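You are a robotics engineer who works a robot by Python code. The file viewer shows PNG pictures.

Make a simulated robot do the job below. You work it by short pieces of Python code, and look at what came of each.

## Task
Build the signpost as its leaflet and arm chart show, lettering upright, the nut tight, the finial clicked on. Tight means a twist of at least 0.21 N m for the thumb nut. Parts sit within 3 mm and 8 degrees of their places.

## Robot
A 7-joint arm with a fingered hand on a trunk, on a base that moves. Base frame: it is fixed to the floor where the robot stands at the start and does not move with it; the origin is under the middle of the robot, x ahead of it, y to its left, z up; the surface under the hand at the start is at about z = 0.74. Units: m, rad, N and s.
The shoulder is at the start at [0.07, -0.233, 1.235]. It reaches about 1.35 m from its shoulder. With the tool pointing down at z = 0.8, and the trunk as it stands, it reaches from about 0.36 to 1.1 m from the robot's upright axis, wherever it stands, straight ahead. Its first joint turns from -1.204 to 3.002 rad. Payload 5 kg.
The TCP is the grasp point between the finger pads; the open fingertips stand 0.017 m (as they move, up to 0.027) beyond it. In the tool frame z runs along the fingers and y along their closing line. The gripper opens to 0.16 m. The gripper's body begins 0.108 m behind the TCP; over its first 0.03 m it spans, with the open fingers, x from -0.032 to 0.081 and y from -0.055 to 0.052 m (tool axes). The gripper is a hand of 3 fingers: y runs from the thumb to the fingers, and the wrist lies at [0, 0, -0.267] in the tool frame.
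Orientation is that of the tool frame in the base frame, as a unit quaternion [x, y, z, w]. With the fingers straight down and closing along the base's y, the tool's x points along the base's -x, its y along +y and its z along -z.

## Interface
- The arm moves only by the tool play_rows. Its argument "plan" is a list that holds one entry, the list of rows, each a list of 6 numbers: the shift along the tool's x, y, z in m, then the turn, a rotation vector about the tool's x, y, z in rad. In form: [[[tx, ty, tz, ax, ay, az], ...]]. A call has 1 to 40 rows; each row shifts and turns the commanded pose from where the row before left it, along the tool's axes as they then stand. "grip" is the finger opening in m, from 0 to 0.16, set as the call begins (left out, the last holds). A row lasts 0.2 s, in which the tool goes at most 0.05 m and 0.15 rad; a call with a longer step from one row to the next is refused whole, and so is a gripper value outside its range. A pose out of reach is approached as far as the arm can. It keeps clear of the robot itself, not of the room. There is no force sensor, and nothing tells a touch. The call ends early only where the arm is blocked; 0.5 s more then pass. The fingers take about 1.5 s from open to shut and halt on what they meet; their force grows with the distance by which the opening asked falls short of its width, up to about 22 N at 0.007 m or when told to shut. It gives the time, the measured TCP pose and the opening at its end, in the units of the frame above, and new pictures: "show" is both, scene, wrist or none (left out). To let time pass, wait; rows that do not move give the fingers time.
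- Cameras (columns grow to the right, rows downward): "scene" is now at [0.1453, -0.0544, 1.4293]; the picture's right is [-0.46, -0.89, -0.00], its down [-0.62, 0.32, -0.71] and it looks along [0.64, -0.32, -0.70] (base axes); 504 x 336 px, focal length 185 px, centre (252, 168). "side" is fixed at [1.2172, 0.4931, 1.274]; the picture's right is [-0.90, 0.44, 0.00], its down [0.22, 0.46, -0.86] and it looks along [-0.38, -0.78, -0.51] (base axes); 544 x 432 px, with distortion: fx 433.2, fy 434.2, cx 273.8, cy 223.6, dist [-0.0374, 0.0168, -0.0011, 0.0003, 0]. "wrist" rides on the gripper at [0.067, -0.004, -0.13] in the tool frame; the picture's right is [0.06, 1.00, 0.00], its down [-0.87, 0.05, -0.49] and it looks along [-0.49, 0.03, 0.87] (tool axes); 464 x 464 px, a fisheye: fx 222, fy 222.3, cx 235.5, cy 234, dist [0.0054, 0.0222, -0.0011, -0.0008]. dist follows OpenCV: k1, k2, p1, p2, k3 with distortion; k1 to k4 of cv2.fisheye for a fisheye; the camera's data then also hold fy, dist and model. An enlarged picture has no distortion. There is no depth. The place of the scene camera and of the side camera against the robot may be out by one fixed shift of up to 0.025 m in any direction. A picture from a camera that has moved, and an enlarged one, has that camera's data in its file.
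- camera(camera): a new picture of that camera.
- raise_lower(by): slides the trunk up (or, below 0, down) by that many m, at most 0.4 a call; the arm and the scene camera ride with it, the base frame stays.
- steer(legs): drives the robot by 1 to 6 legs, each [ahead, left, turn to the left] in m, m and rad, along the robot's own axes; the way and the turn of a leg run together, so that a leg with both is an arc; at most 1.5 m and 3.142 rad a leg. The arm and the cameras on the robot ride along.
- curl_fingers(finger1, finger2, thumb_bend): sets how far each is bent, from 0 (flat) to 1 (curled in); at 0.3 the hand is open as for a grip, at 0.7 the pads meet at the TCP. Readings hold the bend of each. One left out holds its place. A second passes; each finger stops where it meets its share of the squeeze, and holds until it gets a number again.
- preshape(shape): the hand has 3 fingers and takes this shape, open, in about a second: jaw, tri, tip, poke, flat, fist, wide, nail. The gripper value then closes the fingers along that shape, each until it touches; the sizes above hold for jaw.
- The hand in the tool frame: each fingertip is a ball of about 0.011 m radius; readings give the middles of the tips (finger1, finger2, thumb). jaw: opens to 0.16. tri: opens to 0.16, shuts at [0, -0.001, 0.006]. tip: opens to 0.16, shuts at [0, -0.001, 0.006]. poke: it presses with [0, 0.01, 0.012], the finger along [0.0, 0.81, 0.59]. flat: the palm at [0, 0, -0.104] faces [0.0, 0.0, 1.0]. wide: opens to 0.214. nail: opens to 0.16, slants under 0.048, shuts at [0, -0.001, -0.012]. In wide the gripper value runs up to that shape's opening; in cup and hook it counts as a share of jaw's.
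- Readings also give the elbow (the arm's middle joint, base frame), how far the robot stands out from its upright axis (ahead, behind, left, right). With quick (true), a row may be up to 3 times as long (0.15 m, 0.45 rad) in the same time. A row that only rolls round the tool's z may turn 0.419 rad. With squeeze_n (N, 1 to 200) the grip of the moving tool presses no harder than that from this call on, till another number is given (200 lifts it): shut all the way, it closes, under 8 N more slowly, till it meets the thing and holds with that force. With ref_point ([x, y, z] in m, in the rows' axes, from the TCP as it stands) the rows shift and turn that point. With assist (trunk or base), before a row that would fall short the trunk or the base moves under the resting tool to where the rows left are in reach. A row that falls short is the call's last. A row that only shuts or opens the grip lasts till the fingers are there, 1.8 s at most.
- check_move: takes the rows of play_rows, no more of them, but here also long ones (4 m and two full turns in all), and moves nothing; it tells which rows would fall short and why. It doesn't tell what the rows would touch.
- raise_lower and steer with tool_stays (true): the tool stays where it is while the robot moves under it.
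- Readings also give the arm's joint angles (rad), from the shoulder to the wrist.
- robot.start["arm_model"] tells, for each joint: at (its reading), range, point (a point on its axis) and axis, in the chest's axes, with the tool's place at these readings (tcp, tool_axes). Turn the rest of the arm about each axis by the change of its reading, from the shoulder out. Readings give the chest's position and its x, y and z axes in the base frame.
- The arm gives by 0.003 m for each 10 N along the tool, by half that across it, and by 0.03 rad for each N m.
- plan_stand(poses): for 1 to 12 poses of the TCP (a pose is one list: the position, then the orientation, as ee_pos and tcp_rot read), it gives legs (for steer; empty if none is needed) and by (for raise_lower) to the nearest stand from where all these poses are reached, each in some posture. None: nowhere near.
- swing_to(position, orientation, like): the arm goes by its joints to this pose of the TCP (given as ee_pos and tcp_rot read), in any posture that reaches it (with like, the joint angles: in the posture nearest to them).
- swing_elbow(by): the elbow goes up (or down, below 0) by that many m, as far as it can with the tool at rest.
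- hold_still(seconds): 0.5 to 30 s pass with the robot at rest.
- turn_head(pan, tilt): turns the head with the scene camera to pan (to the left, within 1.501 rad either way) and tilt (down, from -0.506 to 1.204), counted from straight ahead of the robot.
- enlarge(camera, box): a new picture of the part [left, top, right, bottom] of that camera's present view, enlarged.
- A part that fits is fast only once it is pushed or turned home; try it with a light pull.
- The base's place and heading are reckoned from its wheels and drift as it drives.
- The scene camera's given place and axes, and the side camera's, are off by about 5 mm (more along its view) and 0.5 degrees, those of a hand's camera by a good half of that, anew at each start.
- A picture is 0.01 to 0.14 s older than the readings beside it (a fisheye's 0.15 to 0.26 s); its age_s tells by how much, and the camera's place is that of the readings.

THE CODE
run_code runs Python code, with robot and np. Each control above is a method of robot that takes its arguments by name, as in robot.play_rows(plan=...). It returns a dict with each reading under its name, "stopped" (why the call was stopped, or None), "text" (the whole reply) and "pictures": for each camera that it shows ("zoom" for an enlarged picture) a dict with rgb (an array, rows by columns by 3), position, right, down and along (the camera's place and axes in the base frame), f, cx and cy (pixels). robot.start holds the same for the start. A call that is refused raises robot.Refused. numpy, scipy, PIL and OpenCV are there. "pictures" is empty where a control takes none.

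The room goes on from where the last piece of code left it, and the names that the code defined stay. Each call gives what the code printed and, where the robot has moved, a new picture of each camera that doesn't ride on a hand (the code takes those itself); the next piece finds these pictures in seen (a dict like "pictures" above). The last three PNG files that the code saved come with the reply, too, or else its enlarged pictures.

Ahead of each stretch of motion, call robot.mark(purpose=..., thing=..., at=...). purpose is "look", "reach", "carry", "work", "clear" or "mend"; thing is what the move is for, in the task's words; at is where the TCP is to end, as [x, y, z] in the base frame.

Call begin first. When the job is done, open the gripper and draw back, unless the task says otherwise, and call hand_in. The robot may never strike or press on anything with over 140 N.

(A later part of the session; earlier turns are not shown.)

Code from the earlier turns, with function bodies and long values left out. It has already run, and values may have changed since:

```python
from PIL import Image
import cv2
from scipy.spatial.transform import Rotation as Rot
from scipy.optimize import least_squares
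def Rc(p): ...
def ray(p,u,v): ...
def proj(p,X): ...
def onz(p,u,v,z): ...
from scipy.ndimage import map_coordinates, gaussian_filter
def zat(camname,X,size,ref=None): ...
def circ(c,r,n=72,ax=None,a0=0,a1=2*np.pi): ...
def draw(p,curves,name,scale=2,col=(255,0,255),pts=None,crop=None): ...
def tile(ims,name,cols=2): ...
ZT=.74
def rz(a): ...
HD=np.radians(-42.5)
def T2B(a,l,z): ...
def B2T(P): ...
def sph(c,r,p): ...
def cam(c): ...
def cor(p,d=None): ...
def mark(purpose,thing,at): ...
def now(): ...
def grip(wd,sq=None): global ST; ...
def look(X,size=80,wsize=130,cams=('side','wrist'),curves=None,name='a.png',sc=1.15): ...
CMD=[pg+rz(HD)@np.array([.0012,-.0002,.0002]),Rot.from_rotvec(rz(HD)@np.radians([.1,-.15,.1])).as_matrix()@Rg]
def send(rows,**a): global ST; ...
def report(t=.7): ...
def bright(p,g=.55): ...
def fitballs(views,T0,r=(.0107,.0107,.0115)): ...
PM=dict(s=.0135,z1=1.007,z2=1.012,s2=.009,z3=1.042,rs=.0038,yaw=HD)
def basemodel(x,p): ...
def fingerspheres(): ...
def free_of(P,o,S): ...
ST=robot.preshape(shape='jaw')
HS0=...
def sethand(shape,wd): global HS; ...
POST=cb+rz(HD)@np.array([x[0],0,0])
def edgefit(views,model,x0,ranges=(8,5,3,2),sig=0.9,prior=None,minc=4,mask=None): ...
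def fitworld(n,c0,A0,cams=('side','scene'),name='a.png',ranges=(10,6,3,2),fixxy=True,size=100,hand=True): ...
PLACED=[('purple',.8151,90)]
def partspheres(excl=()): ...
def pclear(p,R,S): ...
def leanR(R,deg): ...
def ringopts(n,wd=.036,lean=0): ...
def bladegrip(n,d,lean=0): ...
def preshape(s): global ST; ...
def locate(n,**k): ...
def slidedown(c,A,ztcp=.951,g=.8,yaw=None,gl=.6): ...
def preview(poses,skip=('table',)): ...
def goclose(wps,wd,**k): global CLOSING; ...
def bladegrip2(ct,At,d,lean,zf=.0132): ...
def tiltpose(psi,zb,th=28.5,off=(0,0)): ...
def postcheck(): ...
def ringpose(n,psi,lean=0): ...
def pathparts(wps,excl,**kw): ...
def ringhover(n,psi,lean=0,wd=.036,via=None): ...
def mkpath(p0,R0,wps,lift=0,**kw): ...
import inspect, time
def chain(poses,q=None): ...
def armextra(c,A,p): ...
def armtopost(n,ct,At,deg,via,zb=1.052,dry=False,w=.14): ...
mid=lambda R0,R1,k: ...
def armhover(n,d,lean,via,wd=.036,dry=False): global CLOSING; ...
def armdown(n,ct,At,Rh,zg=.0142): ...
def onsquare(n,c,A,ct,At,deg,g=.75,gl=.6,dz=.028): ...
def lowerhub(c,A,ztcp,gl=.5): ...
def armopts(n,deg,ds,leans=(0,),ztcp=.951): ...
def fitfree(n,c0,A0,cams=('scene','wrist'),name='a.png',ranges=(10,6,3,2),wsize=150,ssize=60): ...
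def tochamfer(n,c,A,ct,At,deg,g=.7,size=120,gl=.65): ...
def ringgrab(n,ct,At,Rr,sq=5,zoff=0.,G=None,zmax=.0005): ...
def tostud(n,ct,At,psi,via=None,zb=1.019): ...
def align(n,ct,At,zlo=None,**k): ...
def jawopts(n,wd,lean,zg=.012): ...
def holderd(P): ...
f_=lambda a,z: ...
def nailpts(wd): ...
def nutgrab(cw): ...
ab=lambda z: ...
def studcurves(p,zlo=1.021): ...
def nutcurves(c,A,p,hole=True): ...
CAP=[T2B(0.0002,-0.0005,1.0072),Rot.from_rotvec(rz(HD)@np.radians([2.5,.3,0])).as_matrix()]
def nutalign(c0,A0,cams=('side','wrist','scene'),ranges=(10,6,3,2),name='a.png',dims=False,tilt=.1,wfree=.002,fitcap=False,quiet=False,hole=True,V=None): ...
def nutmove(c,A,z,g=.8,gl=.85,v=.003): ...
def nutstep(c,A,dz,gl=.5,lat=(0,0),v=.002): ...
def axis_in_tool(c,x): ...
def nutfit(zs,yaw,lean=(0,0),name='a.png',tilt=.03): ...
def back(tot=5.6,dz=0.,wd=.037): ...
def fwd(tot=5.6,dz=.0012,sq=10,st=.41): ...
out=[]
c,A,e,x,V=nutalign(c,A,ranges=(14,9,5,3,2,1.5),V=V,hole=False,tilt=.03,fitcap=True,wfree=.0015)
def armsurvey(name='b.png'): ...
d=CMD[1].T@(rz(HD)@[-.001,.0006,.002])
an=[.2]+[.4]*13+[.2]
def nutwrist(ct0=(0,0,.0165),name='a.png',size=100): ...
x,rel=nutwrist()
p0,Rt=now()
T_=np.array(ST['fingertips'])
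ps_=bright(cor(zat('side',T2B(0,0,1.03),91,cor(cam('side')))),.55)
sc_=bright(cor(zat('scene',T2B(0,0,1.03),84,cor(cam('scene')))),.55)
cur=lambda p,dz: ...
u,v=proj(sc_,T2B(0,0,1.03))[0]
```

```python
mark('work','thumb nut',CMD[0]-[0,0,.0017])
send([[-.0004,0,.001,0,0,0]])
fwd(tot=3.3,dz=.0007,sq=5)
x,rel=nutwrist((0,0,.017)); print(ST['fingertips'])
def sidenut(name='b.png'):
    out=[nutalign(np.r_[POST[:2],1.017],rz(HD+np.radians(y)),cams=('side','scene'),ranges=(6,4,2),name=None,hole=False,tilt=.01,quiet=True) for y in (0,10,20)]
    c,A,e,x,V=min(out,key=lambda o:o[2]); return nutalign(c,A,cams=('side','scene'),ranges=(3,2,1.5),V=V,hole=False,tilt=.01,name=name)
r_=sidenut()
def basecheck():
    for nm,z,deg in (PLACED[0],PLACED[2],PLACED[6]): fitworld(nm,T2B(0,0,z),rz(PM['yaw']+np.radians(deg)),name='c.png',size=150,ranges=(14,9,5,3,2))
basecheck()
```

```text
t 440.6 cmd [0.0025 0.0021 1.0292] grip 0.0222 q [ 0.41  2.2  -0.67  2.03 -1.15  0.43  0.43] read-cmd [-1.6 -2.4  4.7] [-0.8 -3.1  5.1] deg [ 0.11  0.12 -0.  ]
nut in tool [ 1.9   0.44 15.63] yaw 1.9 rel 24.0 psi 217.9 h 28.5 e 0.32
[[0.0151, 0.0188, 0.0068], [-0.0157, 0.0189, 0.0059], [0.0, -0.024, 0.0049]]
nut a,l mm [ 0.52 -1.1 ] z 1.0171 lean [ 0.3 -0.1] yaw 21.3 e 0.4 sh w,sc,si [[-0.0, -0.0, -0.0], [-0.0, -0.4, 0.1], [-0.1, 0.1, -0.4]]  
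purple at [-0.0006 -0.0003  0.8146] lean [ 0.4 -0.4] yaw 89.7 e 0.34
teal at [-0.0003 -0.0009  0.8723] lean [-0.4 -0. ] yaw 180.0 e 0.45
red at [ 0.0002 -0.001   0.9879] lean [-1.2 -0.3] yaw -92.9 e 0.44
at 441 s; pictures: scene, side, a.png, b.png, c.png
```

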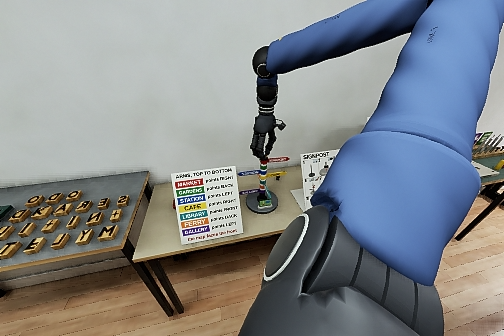

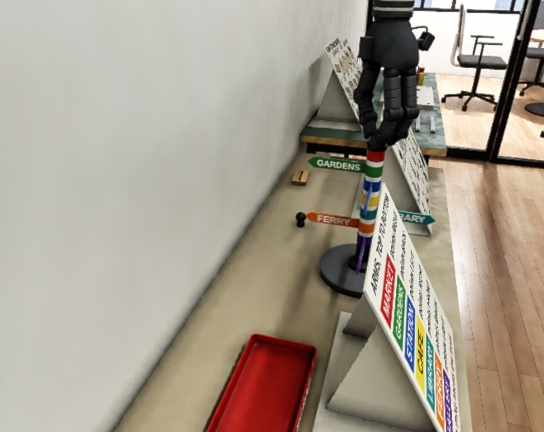

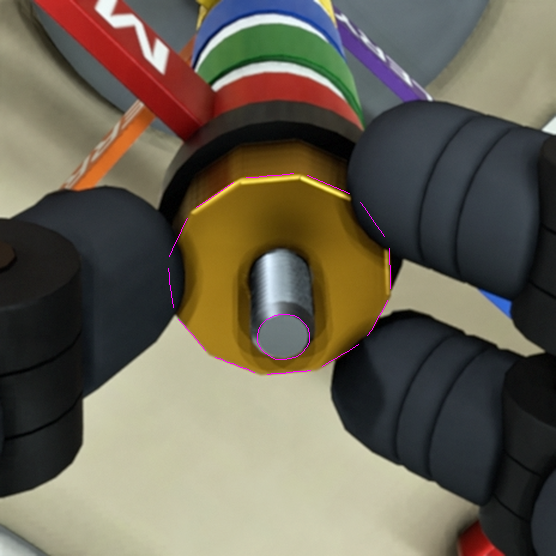

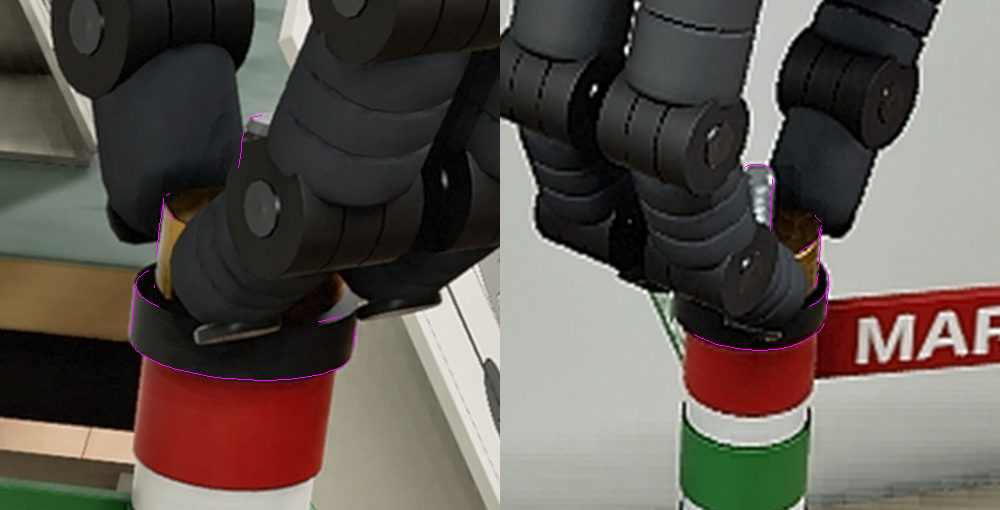

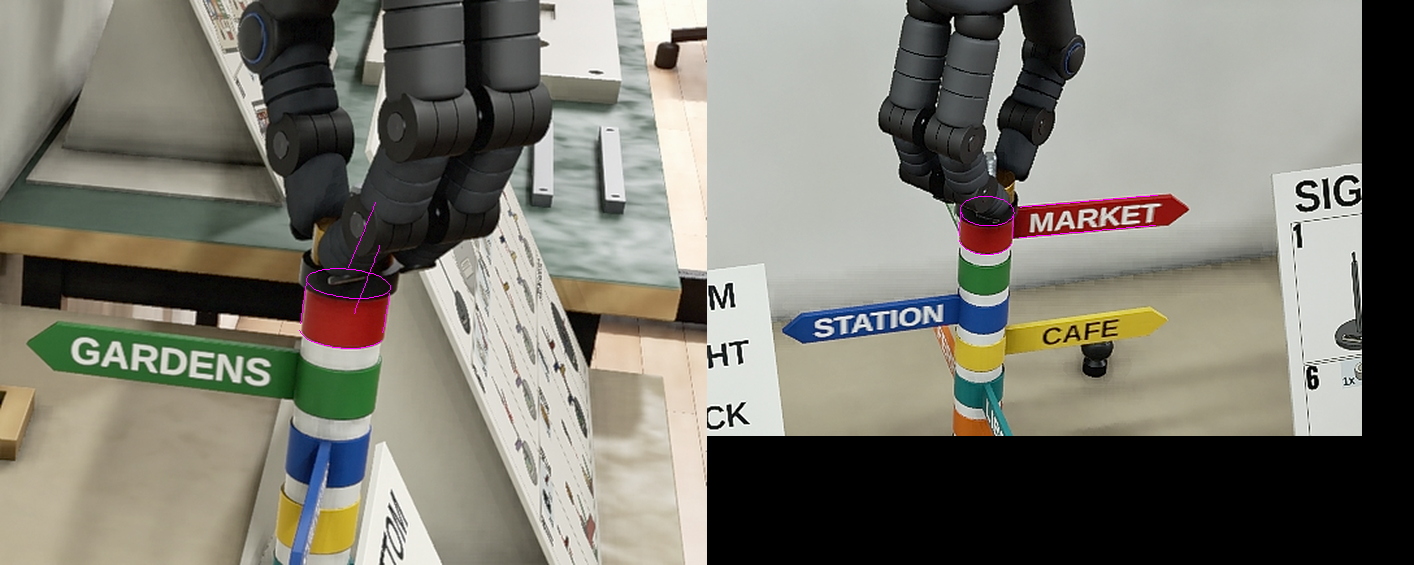

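```python
grip(0,sq=200)
x,rel=nutwrist((0,0,.016),name='b.png')
def twist(a=.3,dz=0.):
    send([[0,0,dz/2,0,0,a/2]]*2); report(.5)
    x,rel=nutwrist((0,0,.016)); print(ST['fingertips'],ST['joint angles'][6]); return x,rel
x,rel=twist()
basecheck()
```

```text
t 441.1 grip 0.0198 bend [0.66, 0.67, 0.64] tips [[15.1, 18.8, 6.8], [-15.4, 18.7, 4.7], [-0.3, -22.1, 4.1]] tcp [ 0.0022 -0.0023  1.034 ] None
nut in tool [ 1.71  1.07 15.72] yaw 1.1 rel 23.4 psi 217.7 h 28.4 e 0.28
t 441.9 cmd [0.0025 0.0021 1.0292] grip 0.0194 q [ 0.43  2.18 -0.67  2.03 -1.18  0.43  0.72] read-cmd [-1.3 -3.9  5.2] [ 0.1 -2.9  5.2] deg [0.18 0.3  0.04]
nut in tool [-0.47  1.15 19.02] yaw 14.5 rel 23.7 psi 200.8 h 29.1 e 0.26
[[0.0155, 0.0171, 0.0058], [-0.0161, 0.017, 0.0053], [0.0, -0.0226, 0.0053]] 0.721
purple at [-0.0006 -0.0003  0.8147] lean [ 0.3 -0.4] yaw 89.7 e 0.34
teal at [-0.0003 -0.0008  0.8724] lean [-0.4  0.2] yaw 180.0 e 0.44
red at [ 0.0001 -0.0007  0.9876] lean [-1.1 -1.4] yaw -91.1 e 0.5
at 442 s; pictures: scene, side, b.png, a.png, c.png
```

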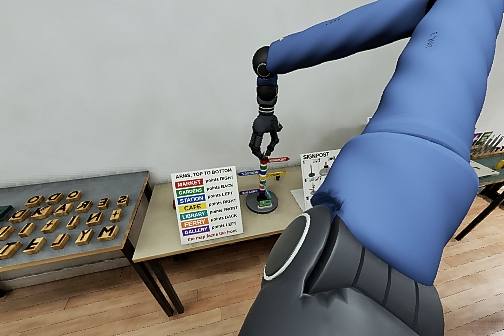

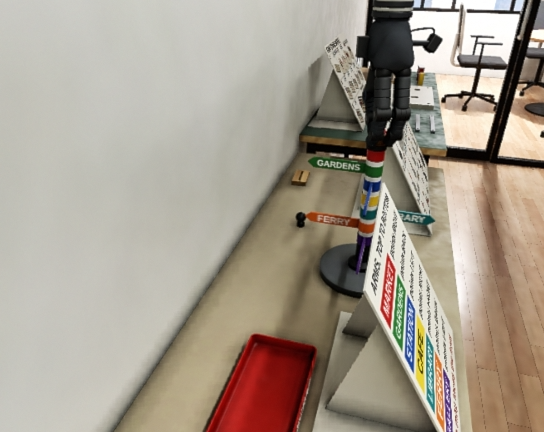

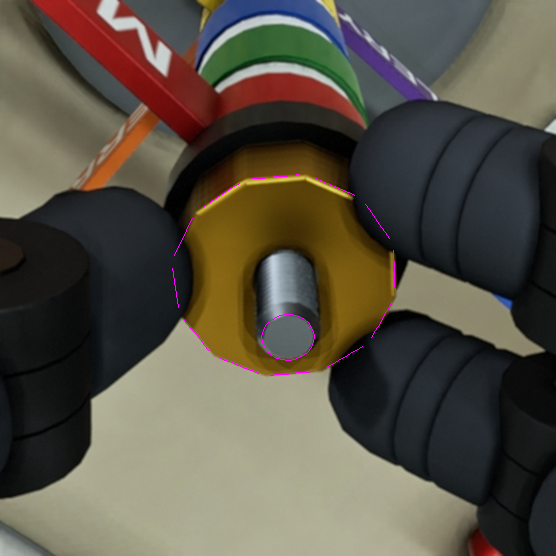

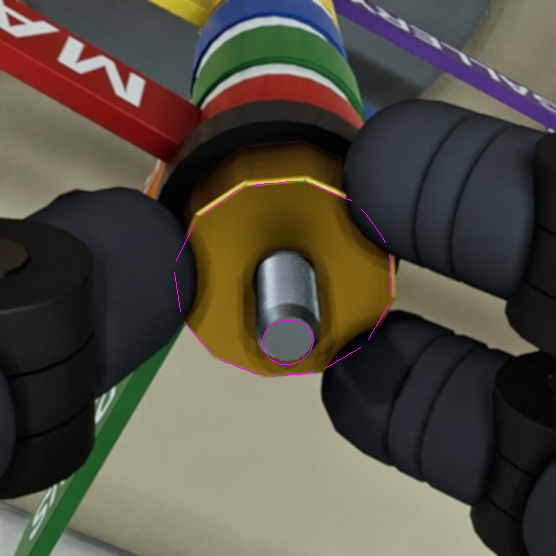

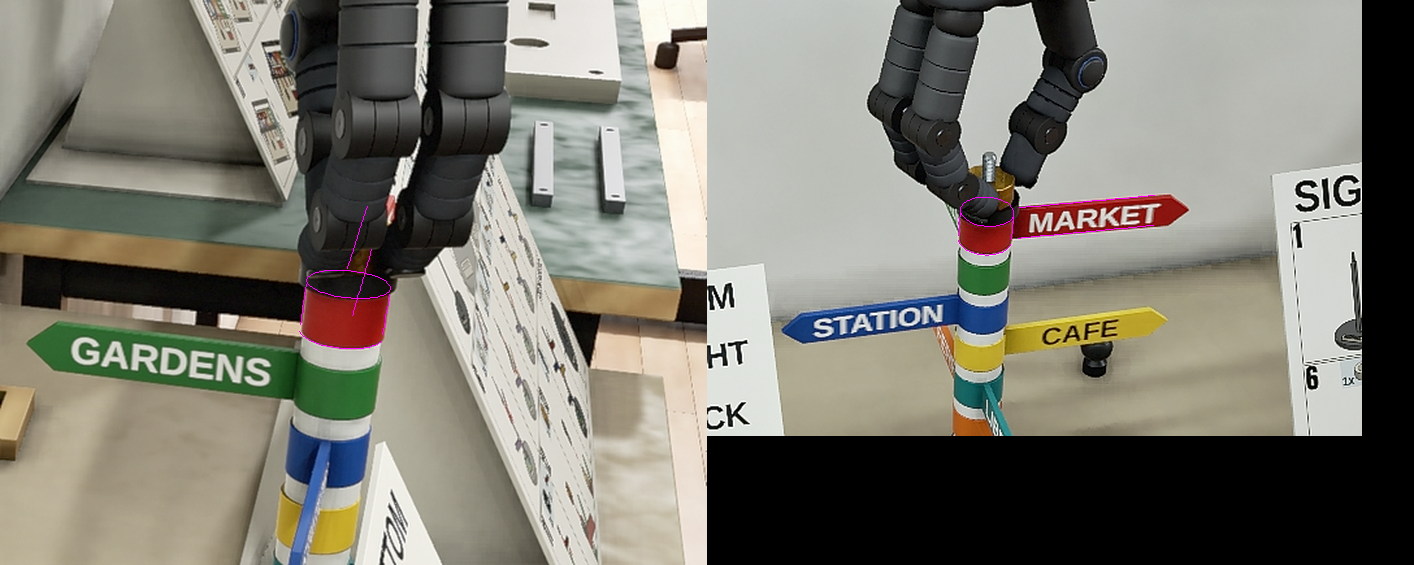

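```python
import io,contextlib
def baseyaw():
    ys=[]
    for nm,z,deg in (PLACED[0],PLACED[2]):
        with contextlib.redirect_stdout(io.StringIO()):
            c_,A_=fitworld(nm,T2B(0,0,z),rz(PM['yaw']+np.radians(deg)),name='c.png',size=150,ranges=(14,9,5,3,2))
        ys.append((np.degrees(np.arctan2(A_[1,0],A_[0,0])-PM['yaw'])-deg+180)%360-180)
    return np.round(ys,1)
rel0=rel
for k in range(5):
    x,rel=twist(.35); by=baseyaw(); slip=(rel-rel0+8)%30-8; rel0=rel
    print('   slip',round(slip,1),'base',by)
    if slip>3 or np.abs(by).max()>1.5: break
```

```text
t 442.6 cmd [0.0025 0.0021 1.0292] grip 0.0175 q [ 0.45  2.16 -0.66  2.03 -1.22  0.41  1.06] read-cmd [-1.2 -4.4  6.8] [-1.6 -4.3  5.3] deg [-0.34  0.32 -0.03]
nut in tool [ 0.06  1.68 19.54] yaw 25.5 rel 24.9 psi 180.7 h 28.1 e 0.2
[[0.0148, 0.0146, 0.0062], [-0.0148, 0.0147, 0.0034], [0.0007, -0.0193, 0.0029]] 1.065
   slip 1.2 base [-0.2 -0.1]
t 443.4 cmd [0.0025 0.0021 1.0292] grip 0.0171 q [ 0.43  2.18 -0.66  2.03 -1.19  0.42  1.42] read-cmd [-1.1 -3.4  6.8] [-2.  -4.1  5.4] deg [-0.34  0.5   0.02]
nut in tool [-0.27  1.52 20.55] yaw 5.7 rel 25.1 psi 160.6 h 28.3 e 0.22
[[0.0148, 0.0146, 0.0062], [-0.0151, 0.0147, 0.0049], [0.0007, -0.0193, 0.0029]] 1.421
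   slip 0.2 base [-0.3 -0.2]
t 444.1 cmd [0.0025 0.0021 1.0292] grip 0.0171 q [ 0.45  2.17 -0.66  2.03 -1.22  0.42  1.76] read-cmd [-1.3 -5.4  5.8] [-1.7 -3.4  6.5] deg [-0.27  0.47  0.25]
nut in tool [-0.64  1.55 20.95] yaw 17.8 rel 26.9 psi 140.8 h 28.3 e 0.3
[[0.0148, 0.0146, 0.0062], [-0.0151, 0.0147, 0.0049], [0.0007, -0.0193, 0.0029]] 1.763
   slip 1.8 base [-0.4 -0.1]
t 445.0 cmd [0.0025 0.0021 1.0292] grip 0.017 q [ 0.42  2.19 -0.65  2.02 -1.19  0.44  2.13] read-cmd [-3.7 -3.   8.9] [-2.9 -2.7  9.1] deg [-0.55  0.76 -0.22]
nut in tool [-2.37  2.2  21.27] yaw 6.4 rel 6.1 psi 120.3 h 28.3 e 0.23
[[0.0142, 0.0139, 0.0063], [-0.015, 0.0169, 0.0048], [0.0, -0.0121, 0.0]] 2.126
   slip 9.2 base [-0.3 -0.1]
at 445 s; pictures: scene, side, a.png, c.png
```

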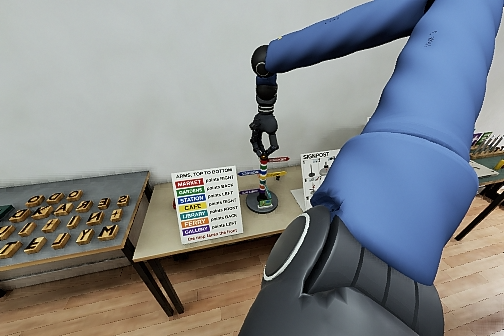

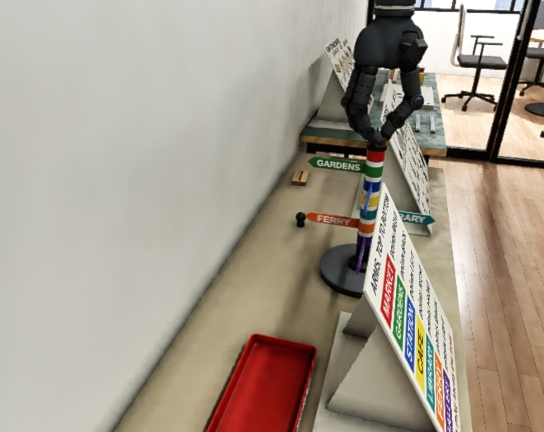

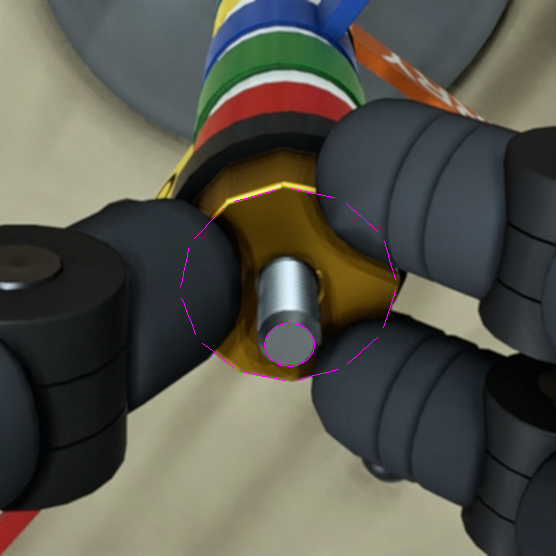

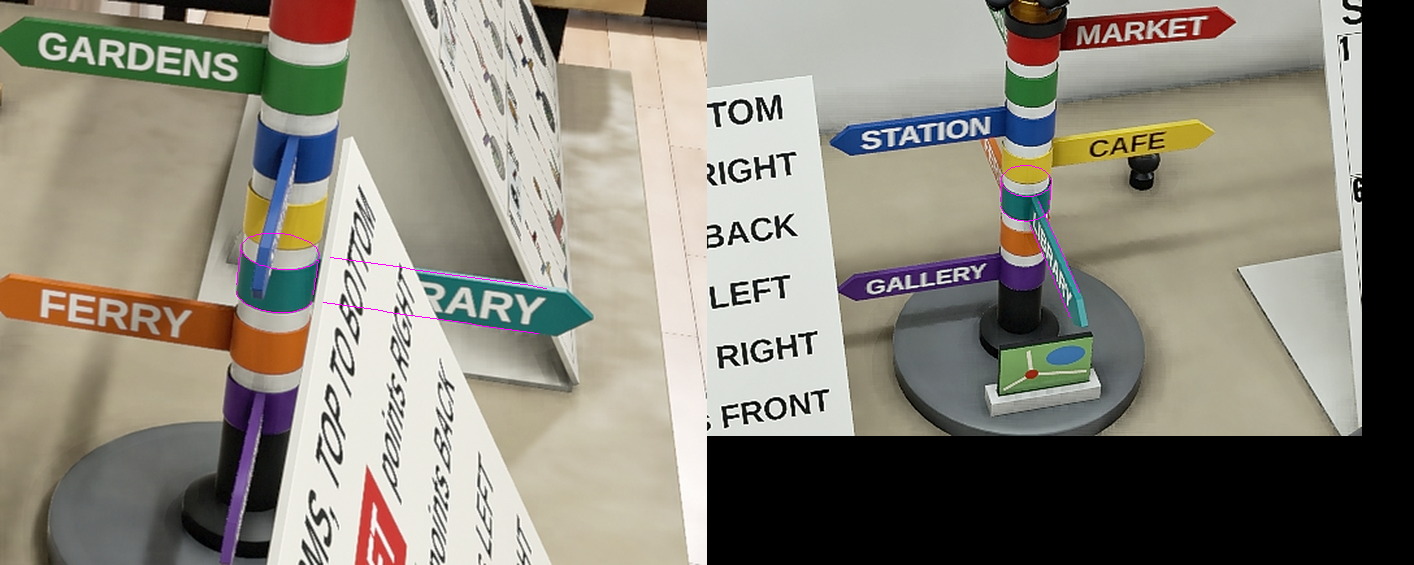

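```python
def depthpts(p,uv):
    X=[]
    for u,v in uv:
        o,d=ray(p,u,v); ot=B2T(o); dt=d@rz(HD); best=None
        if dt[2]<-.05:
            t=(ZT-ot[2])/dt[2]; q=ot+t*dt
            if -.2<q[0]<.279 and -.62<q[1]<.62 and not(-.18<q[0]<.05 and (q[1]>.11 or q[1]<-.16)) and np.hypot(q[0],q[1])>.02: best=(t,0)
            elif q[0]<-.3: best=(-ot[2]/dt[2],1)
        if best is None: best=(.35,2)
        X.append((*(o+d*best[0]),best[1]))
    return np.array(X)
def handmask(p):
    p0,Rt=now(); m=np.full(np.array(p['rgb']).shape[:2],255,np.uint8); S=np.vstack([fingerspheres(),np.c_[p0+HS0[:13,:3]@Rt.T,HS0[:13,3]],[[*POST[:2],z,.022] for z in np.arange(.76,1.05,.01)]])
    for s in S:
        dist=np.linalg.norm(s[:3]-p['position']); u,v=proj(p,s[:3])[0]; cv2.circle(m,(int(u),int(v)),int(222*np.arcsin(min(.95,(s[3]+.003)/dist))*1.15),0,-1)
    yy,xx=np.mgrid[:464,:464]; m[np.hypot(xx-235,yy-234)>235]=0; return m
def wshot(k=4):
    ps=[cor(cam('wrist')) for _ in range(k)]; p=dict(ps[0]); p['rgb']=np.mean([np.array(q['rgb'],float) for q in ps],0); p['mask']=handmask(p); return p
def wmotion(p1,p2,name='a.png'):
    g=[cv2.cvtColor(np.array(p['rgb']).astype(np.uint8),cv2.COLOR_RGB2GRAY) for p in (p1,p2)]; m=p1['mask']&p2['mask']
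    f=cv2.goodFeaturesToTrack(g[0],600,.004,5,mask=m,blockSize=5)
    f2,st,er=cv2.calcOpticalFlowPyrLK(g[0],g[1],f,None,winSize=(13,13),maxLevel=2); fb,_,_=cv2.calcOpticalFlowPyrLK(g[1],g[0],f2,None,winSize=(13,13),maxLevel=2)
    ok=(st[:,0]==1)&(np.linalg.norm(fb-f,axis=2)[:,0]<.1); f,f2=f[ok,0],f2[ok,0]; X=depthpts(p1,f); R=Rc(p1); w=np.where(X[:,3]==2,.5,1.)
    def res(x):
        q=dict(p1); q['position']=p1['position']+x[:3]; q['right'],q['down'],q['along']=(Rot.from_rotvec(x[3:]).as_matrix()@R).T
        return ((proj(q,X[:,:3])-f2)*w[:,None]).ravel()
    r=least_squares(res,np.zeros(6),loss='cauchy',f_scale=.1,x_scale=1e-3); e=np.linalg.norm(r.fun.reshape(-1,2),axis=1)
    cov=np.linalg.inv(r.jac.T@r.jac)*.1**2
    im=np.array(p1['rgb']).astype(np.uint8).copy(); im=cv2.resize(im,None,fx=2,fy=2)
    for a,b,k in zip(f,f2,e): cv2.line(im,tuple((a*2).astype(int).tolist()),tuple((a*2+(b-a)*10).astype(int).tolist()),(0,255,0) if k<.25 else (255,0,0),1)
    Image.fromarray(im).save(name)
    print('n',len(f),'inl',int((e<.25).sum()),'shift mm',(r.x[:3]@rz(HD)*1000).round(2),'rot deg',np.degrees(r.x[3:]@rz(HD)).round(3),'sd yaw',np.degrees(np.sqrt(cov[5,5])).round(3),'-> twist N m',round(-r.x[5]/.03,2)); return r.x
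W1=wshot(); q1=ST['joint angles']
grip(.040); sethand('jaw',.04); W2=wshot(); wmotion(W1,W2); print(q1,ST['joint angles'])
x,rel=nutwrist((0,0,.017),name='b.png'); r_=sidenut('c.png')
```

```text
t 446.5 grip 0.0393 bend [0.6, 0.6, 0.6] tips [[14.9, 30.0, 6.7], [-15.0, 29.8, 7.4], [0.1, -33.0, 5.1]] tcp [ 0.0013 -0.0007  1.0334] None
n 100 inl 29 shift mm [ 3.03  0.81 -3.38] rot deg [ 0.268 -0.291 -0.975] sd yaw 0.013 -> twist N m 0.57
[0.415, 2.19, -0.651, 2.025, -1.187, 0.438, 2.126] [0.422, 2.189, -0.663, 2.028, -1.175, 0.428, 2.124]
nut in tool [ 0.95 -0.86 14.77] yaw 11.6 rel 11.0 psi 120.6 h 27.5 e 0.3
nut a,l mm [-0.26  0.01] z 1.0169 lean [-0.5  1.3] yaw 12.1 e 0.45 sh w,sc,si [[0.0, 0.0, -0.0], [-0.1, -0.5, 0.0], [-0.4, -0.0, 0.1]]
at 446 s; pictures: scene, side, a.png, b.png, c.png
```

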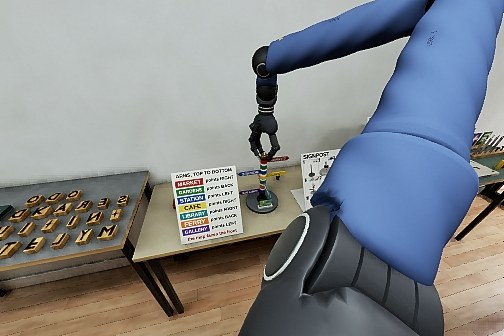

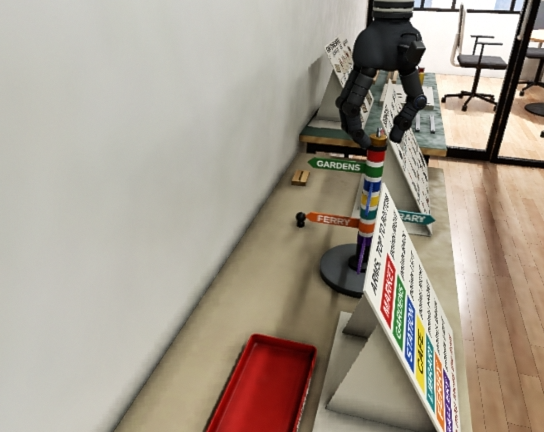

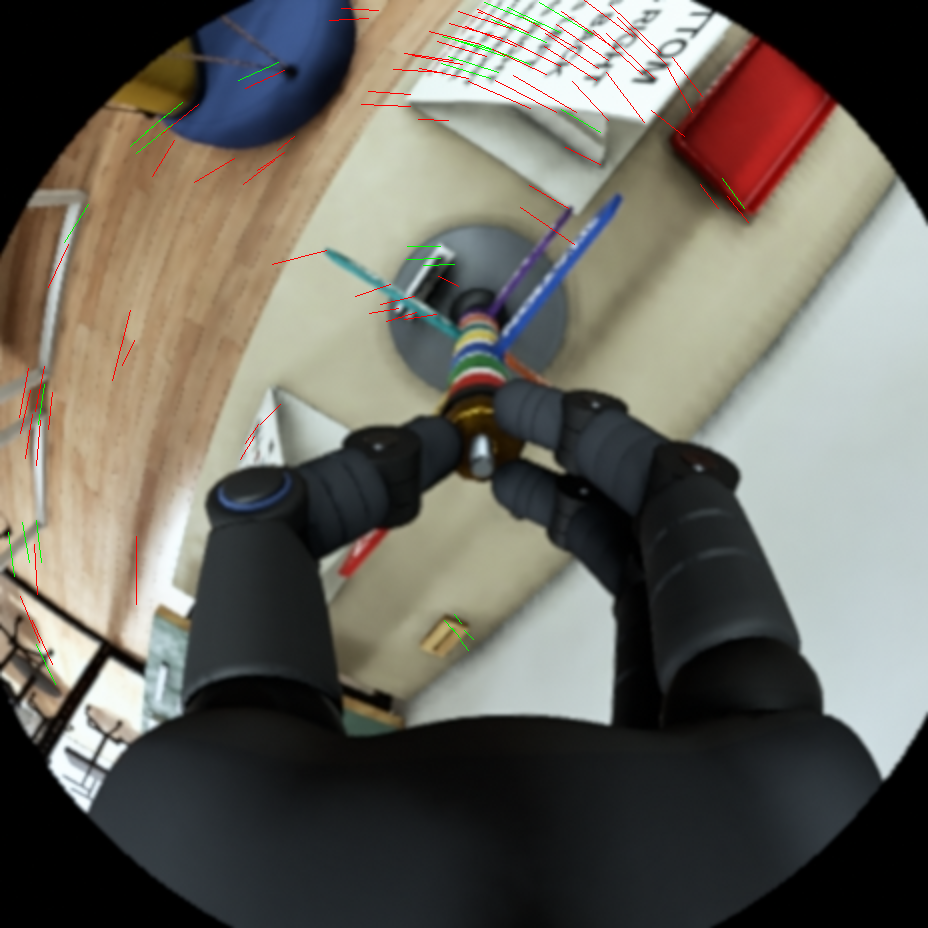

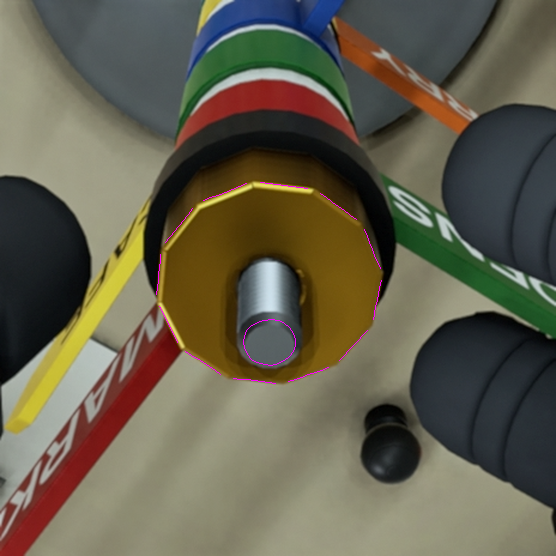

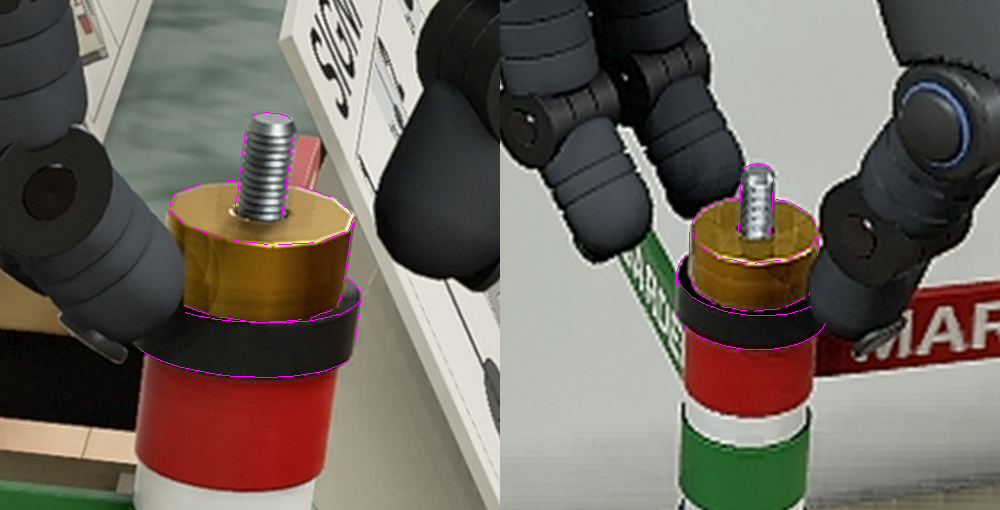

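```python
print('reading rot',np.degrees(Rot.from_matrix(Rc(W2)@Rc(W1).T).as_rotvec()@rz(HD)).round(2),'shift',((W2['position']-W1['position'])@rz(HD)*1000).round(2))
g=[cv2.cvtColor(np.array(p['rgb']).astype(np.uint8),cv2.COLOR_RGB2GRAY).astype(np.float32) for p in (W1,W2)]
def patchflow(u,v,r=14,s=12):
    T=g[0][v-r:v+r+1,u-r:u+r+1]; S=cv2.copyMakeBorder(g[1],40,40,40,40,cv2.BORDER_REPLICATE)[v-r-s+40:v+r+s+41,u-r-s+40:u+r+s+41]
    m=cv2.matchTemplate(S,T,cv2.TM_CCOEFF_NORMED); j,i=np.unravel_index(m.argmax(),m.shape)
    f=lambda a,b,c:.5*(a-c)/(a-2*b+c)
    return np.array([i-s+f(*m[j,i-1:i+2]),j-s+f(*m[j-1:j+2,i])]),m.max()
pts={'chair knob':(145,36,.45),'frame corner':(38,99,.05),'frame joint':(20,198,.05),'frame foot':(22,260,.02),'tray corner':(372,105,.76),'tray corner2':(342,72,.76),'holder':(223,318,.75),'chart foot':(207,52,.74),'leaf foot':(136,197,.74),'map slot':(212,138,.77),'blackframe':(52,326,.05),'chair2':(86,60,.4)}
F=[]
for k,(u,v,z) in pts.items():
    d,sc=patchflow(u,v,r=11); X=onz(W1,u,v,z); F.append((X,np.array([u,v])+d)); print(k,d.round(2),round(float(sc),3),B2T(X).round(2))
X=np.array([f[0] for f in F]); U=np.array([f[1] for f in F]); R=Rc(W1)
def res(x):
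    q=dict(W1); q['position']=W1['position']+x[:3]; q['right'],q['down'],q['along']=(Rot.from_rotvec(x[3:]).as_matrix()@R).T
    return (proj(q,X)-U).ravel()
r=least_squares(res,np.zeros(6),loss='soft_l1',f_scale=.3,x_scale=1e-3); print((r.x[:3]@rz(HD)*1000).round(2),np.degrees(r.x[3:]@rz(HD)).round(3),r.fun.reshape(-1,2).round(2).tolist())
Image.fromarray(np.dstack([g[0],g[1],g[1]]).astype(np.uint8)).resize((1160,1160),Image.LANCZOS).save('a.png')
```

```text
reading rot [ 0.4  -0.31  0.29] shift [ 1.55 -1.05 -4.52]
chair knob [-3.62  1.93] 0.978 [-0.45  0.15  0.45]
frame corner [-2.28  3.82] 0.974 [-1.21 -0.37  0.05]
frame joint [-0.52  4.31] 0.963 [-1.22 -1.13  0.05]
frame foot [0.78 4.02] 0.941 [-1.23 -1.89  0.02]
tray corner [-2.23 -3.09] 0.992 [0.14 0.25 0.76]
tray corner2 [-3.41 -2.57] 0.969 [0.06 0.25 0.76]
holder [1.1  1.07] 0.985 [ 0.22 -0.4   0.75]
chart foot [-4.35 -0.23] 0.988 [-0.16  0.14  0.74]
leaf foot [-1.82  1.98] 0.983 [-0.14 -0.19  0.74]
map slot [-3.    0.19] 0.981 [-0.06  0.    0.77]
blackframe [1.8  3.72] 0.989 [-0.83 -2.79  0.05]
chair2 [-3.24  2.98] 0.994 [-0.67 -0.01  0.4 ]
[ 3.61 -0.3  -2.31] [ 0.36  -0.189 -0.93 ] [[-0.3, -0.11], [0.14, 0.12], [0.11, -0.15], [-0.12, 0.1], [-0.08, 0.01], [0.15, -0.16], [-0.14, 0.04], [-0.02, 0.26], [0.08, -0.02], [0.13, -0.04], [-0.06, -0.06], [-0.03, 0.02]]
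at 446 s; pictures: a.png
```

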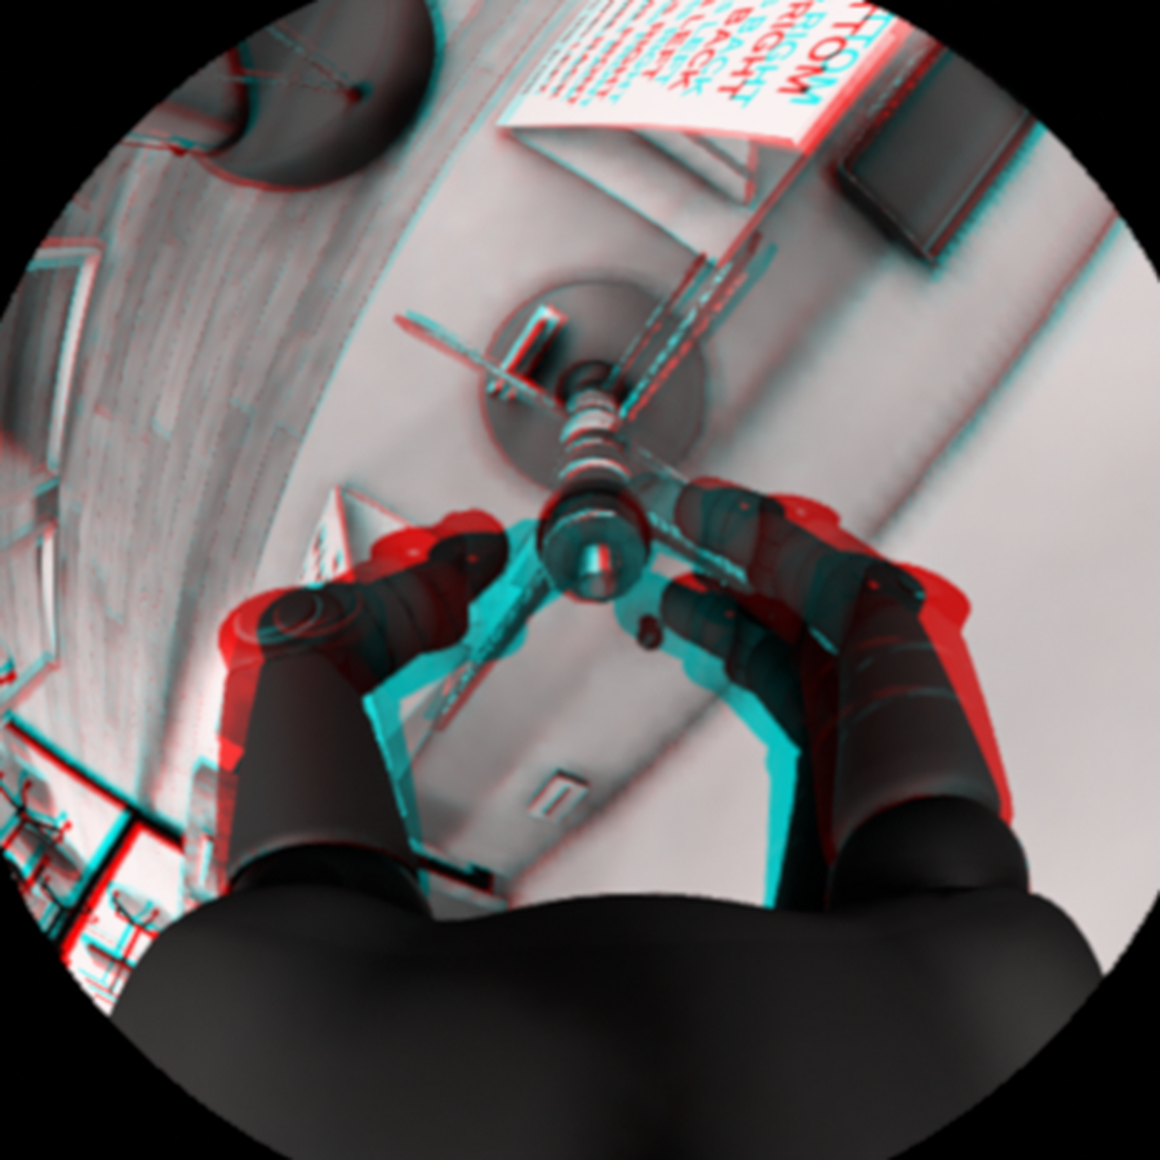

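```python
mark('work','thumb nut',CMD[0]-[0,0,.0035])
send([[0.]*6,[0,0,.0018,0,0,0],[0,0,.0017,0,0,0]],grip=0.,squeeze_n=5); report(.4); print(ST['fingertips'])
grip(0,sq=200)
x,rel=nutwrist((0,0,.013),name='b.png'); rel0=rel
L=look(T2B(0,0,1.025),size=91,cams=('side','scene'),name='c.png',sc=1.5)
x,rel=twist(.3); print('slip',round((rel-rel0+8)%30-8,1),baseyaw())
```

```text
t 448.4 cmd [0.0025 0.0021 1.0257] grip 0.019 q [ 0.42  2.19 -0.67  2.03 -1.17  0.43  2.12] read-cmd [-1.3 -3.3  7.8] [-0.8 -2.7  6.7] deg [0.   0.38 0.18]
[[0.015, 0.016, 0.0062], [-0.015, 0.0172, 0.0069], [-0.0003, -0.0262, 0.0042]]
t 448.9 grip 0.0194 bend [0.68, 0.67, 0.63] tips [[15.3, 14.7, 6.0], [-15.3, 15.6, 6.2], [0.2, -24.4, 5.3]] tcp [ 0.001  -0.0013  1.0331] None
nut in tool [-1.38 -0.91 16.86] yaw 11.7 rel 11.0 psi 120.7 h 28.4 e 0.41
t 449.8 cmd [0.0025 0.0021 1.0257] grip 0.0184 q [ 0.45  2.17 -0.66  2.02 -1.21  0.42  2.41] read-cmd [-3.1 -2.6  7.8] [-0.7 -1.1  9. ] deg [0.19 0.54 0.35]
nut in tool [-2.98  0.19 18.96] yaw 1.4 rel 17.7 psi 103.7 h 28.3 e 0.27
[[0.0142, 0.0093, 0.0036], [-0.0148, 0.0136, 0.0055], [0.0002, -0.0209, 0.0019]] 2.41
slip 6.7 [-0.1  0.3]
at 450 s; pictures: scene, side, b.png, a.png, c.png
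```

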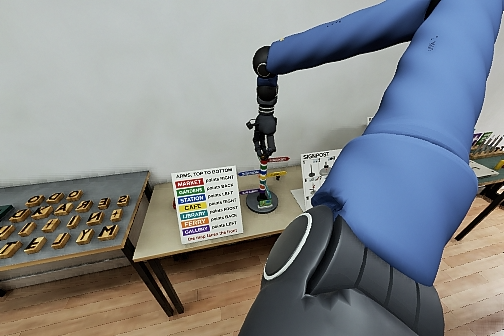

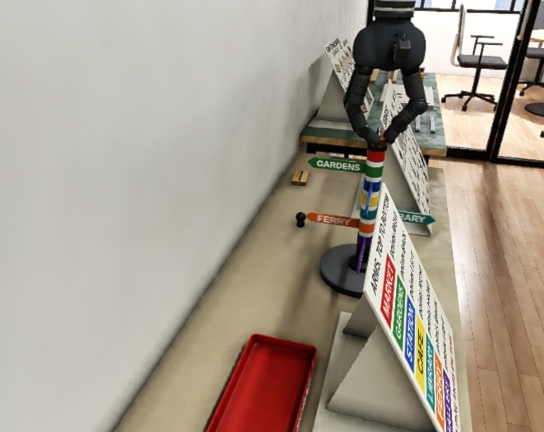

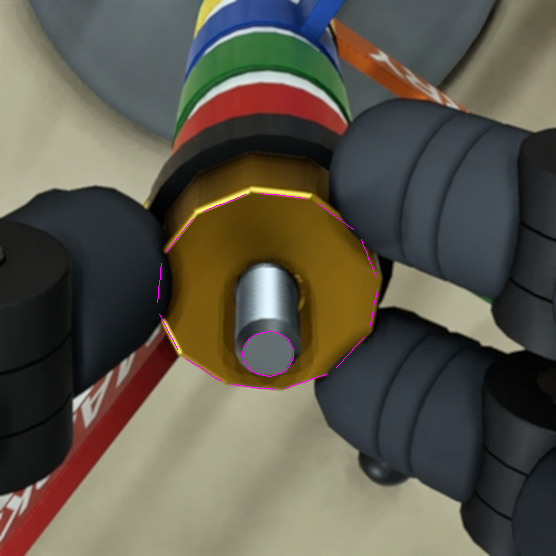

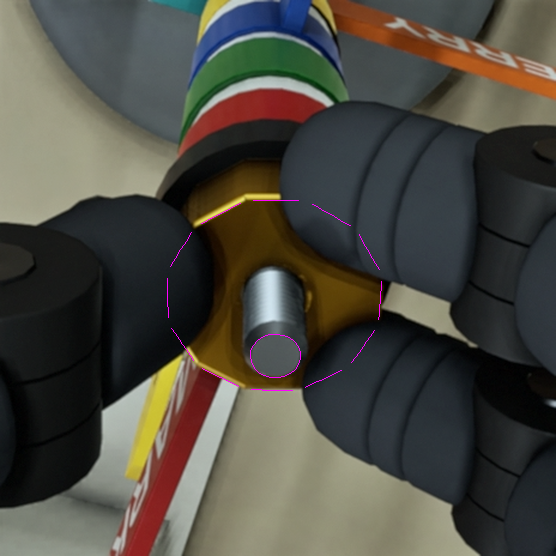

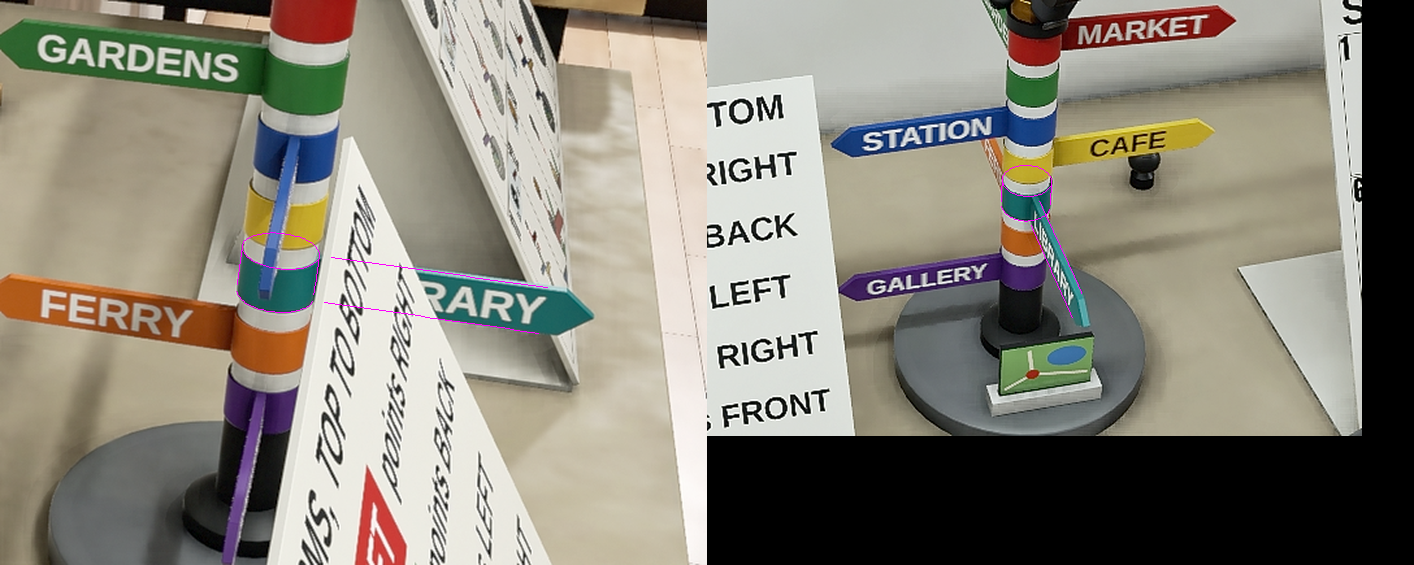

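```python
def rays(p,U):
    fx=p['f']; fy=p.get('fy',fx); xd=(U[:,0]-p['cx'])/fx; yd=(U[:,1]-p['cy'])/fy; td=np.hypot(xd,yd); k=p['dist']; t=td.copy()
    for _ in range(15): t=td/(1+k[0]*t**2+k[1]*t**4+k[2]*t**6+k[3]*t**8)
    return np.c_[np.sin(t)*xd/td,np.sin(t)*yd/td,np.cos(t)]@Rc(p).T
gray=lambda p:cv2.cvtColor(np.array(p['rgb']).astype(np.float32),cv2.COLOR_RGB2GRAY)
def relpose(Wa,Wb,dR,Xs,r=10,s=8):
    """motion of the wrist camera from Wa to Wb beyond the commanded turn dR about the stud"""
    q0=dict(Wa); q0['position']=POST+dR@(Wa['position']-POST); q0['right'],q0['down'],q0['along']=(dR@Rc(Wa)).T
    ga,gb=gray(Wa),gray(Wb); F=[]
    for X_ in Xs:
        u,v=np.round(proj(q0,X_)[0]).astype(int)
        if min(u,v)<r+s or max(u,v)>463-r-s or Wb['mask'][v-r:v+r+1,u-r:u+r+1].min()==0: continue
        U=np.stack(np.meshgrid(np.arange(u-r,u+r+1),np.arange(v-r,v+r+1)),-1).reshape(-1,2).astype(float); D=rays(q0,U)
        Pw=q0['position']+D*((X_[2]-q0['position'][2])/D[:,2])[:,None]; Ua=proj(Wa,Pw)
        if Ua.min()<0 or Ua.max()>463 or map_coordinates(Wa['mask'],Ua.T[::-1],order=0).min()==0: continue
        T=map_coordinates(ga,Ua.T[::-1],order=3).reshape(2*r+1,2*r+1).astype(np.float32)
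        m=cv2.matchTemplate(gb[v-r-s:v+r+s+1,u-r-s:u+r+s+1],T,cv2.TM_CCOEFF_NORMED); j,i=np.unravel_index(m.argmax(),m.shape)
        if m.max()<.9 or min(i,j)==0 or max(i,j)==2*s: continue
        f=lambda a,b,c:.5*(a-c)/(a-2*b+c)
        F.append((Pw[len(Pw)//2],np.array([u+i-s+f(*m[j,i-1:i+2]),v+j-s+f(*m[j-1:j+2,i])])))
    X=np.array([f[0] for f in F]); U=np.array([f[1] for f in F]); R=Rc(q0)
    def res(x):
        q=dict(q0); q['position']=q0['position']+x[:3]; q['right'],q['down'],q['along']=(Rot.from_rotvec(x[3:]).as_matrix()@R).T
        return np.r_[(proj(q,X)-U).ravel(),x[:3]/.02]
    o=least_squares(res,np.zeros(6),loss='soft_l1',f_scale=.3,x_scale=1e-3)
    print('n',len(F),'rms',np.median(np.abs(o.fun)).round(2),'shift',(o.x[:3]@rz(HD)*1000).round(2),'rot',np.degrees(o.x[3:]@rz(HD)).round(2),'twist N m',round(o.x[5]/.03,2)); return o.x
f=cv2.goodFeaturesToTrack(gray(W2).astype(np.uint8),300,.004,8,mask=W2['mask'],blockSize=7)[:,0]
XS=depthpts(W2,f); Tt=B2T(XS[:,:3]); XS=XS[(XS[:,3]==1)|((XS[:,3]==0)&(np.hypot(Tt[:,0],Tt[:,1])>.22))][:,:3]
XS=np.vstack([XS,[onz(W2,u+0,v+0,z) for u,v,z in [(203,52,.74),(134,199,.74)]]]); print(len(XS))
relpose(W2,W1,np.eye(3),XS)
W3=wshot(); relpose(W2,W3,rz(-.3),XS)
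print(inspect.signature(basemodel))
def basefit():
    V=[bright(cor(zat(cn,T2B(0,0,.76),{'side':130,'scene':84}[cn],cor(cam(cn)))),.8) for cn in ('side','scene')]; return V
VB=basefit(); tile([draw(p,[circ(T2B(0,0,ZT),.077,120),circ(T2B(0,0,.755),.077,120)],None,1.3) for p in VB],'a.png',2)
armsurvey()
```

```text
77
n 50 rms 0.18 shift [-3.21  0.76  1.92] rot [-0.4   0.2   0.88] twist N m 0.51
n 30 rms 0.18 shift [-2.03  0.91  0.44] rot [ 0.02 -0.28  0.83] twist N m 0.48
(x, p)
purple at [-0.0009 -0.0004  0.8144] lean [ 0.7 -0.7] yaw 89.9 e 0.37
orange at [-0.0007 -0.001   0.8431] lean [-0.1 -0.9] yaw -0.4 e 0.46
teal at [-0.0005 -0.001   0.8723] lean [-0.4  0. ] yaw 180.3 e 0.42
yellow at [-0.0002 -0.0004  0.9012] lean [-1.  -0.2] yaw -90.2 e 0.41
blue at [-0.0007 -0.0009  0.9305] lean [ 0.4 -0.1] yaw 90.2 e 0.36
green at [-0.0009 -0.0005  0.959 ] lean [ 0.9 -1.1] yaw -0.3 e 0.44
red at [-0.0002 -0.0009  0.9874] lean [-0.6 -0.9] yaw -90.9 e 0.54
at 450 s; pictures: a.png, c.png
```

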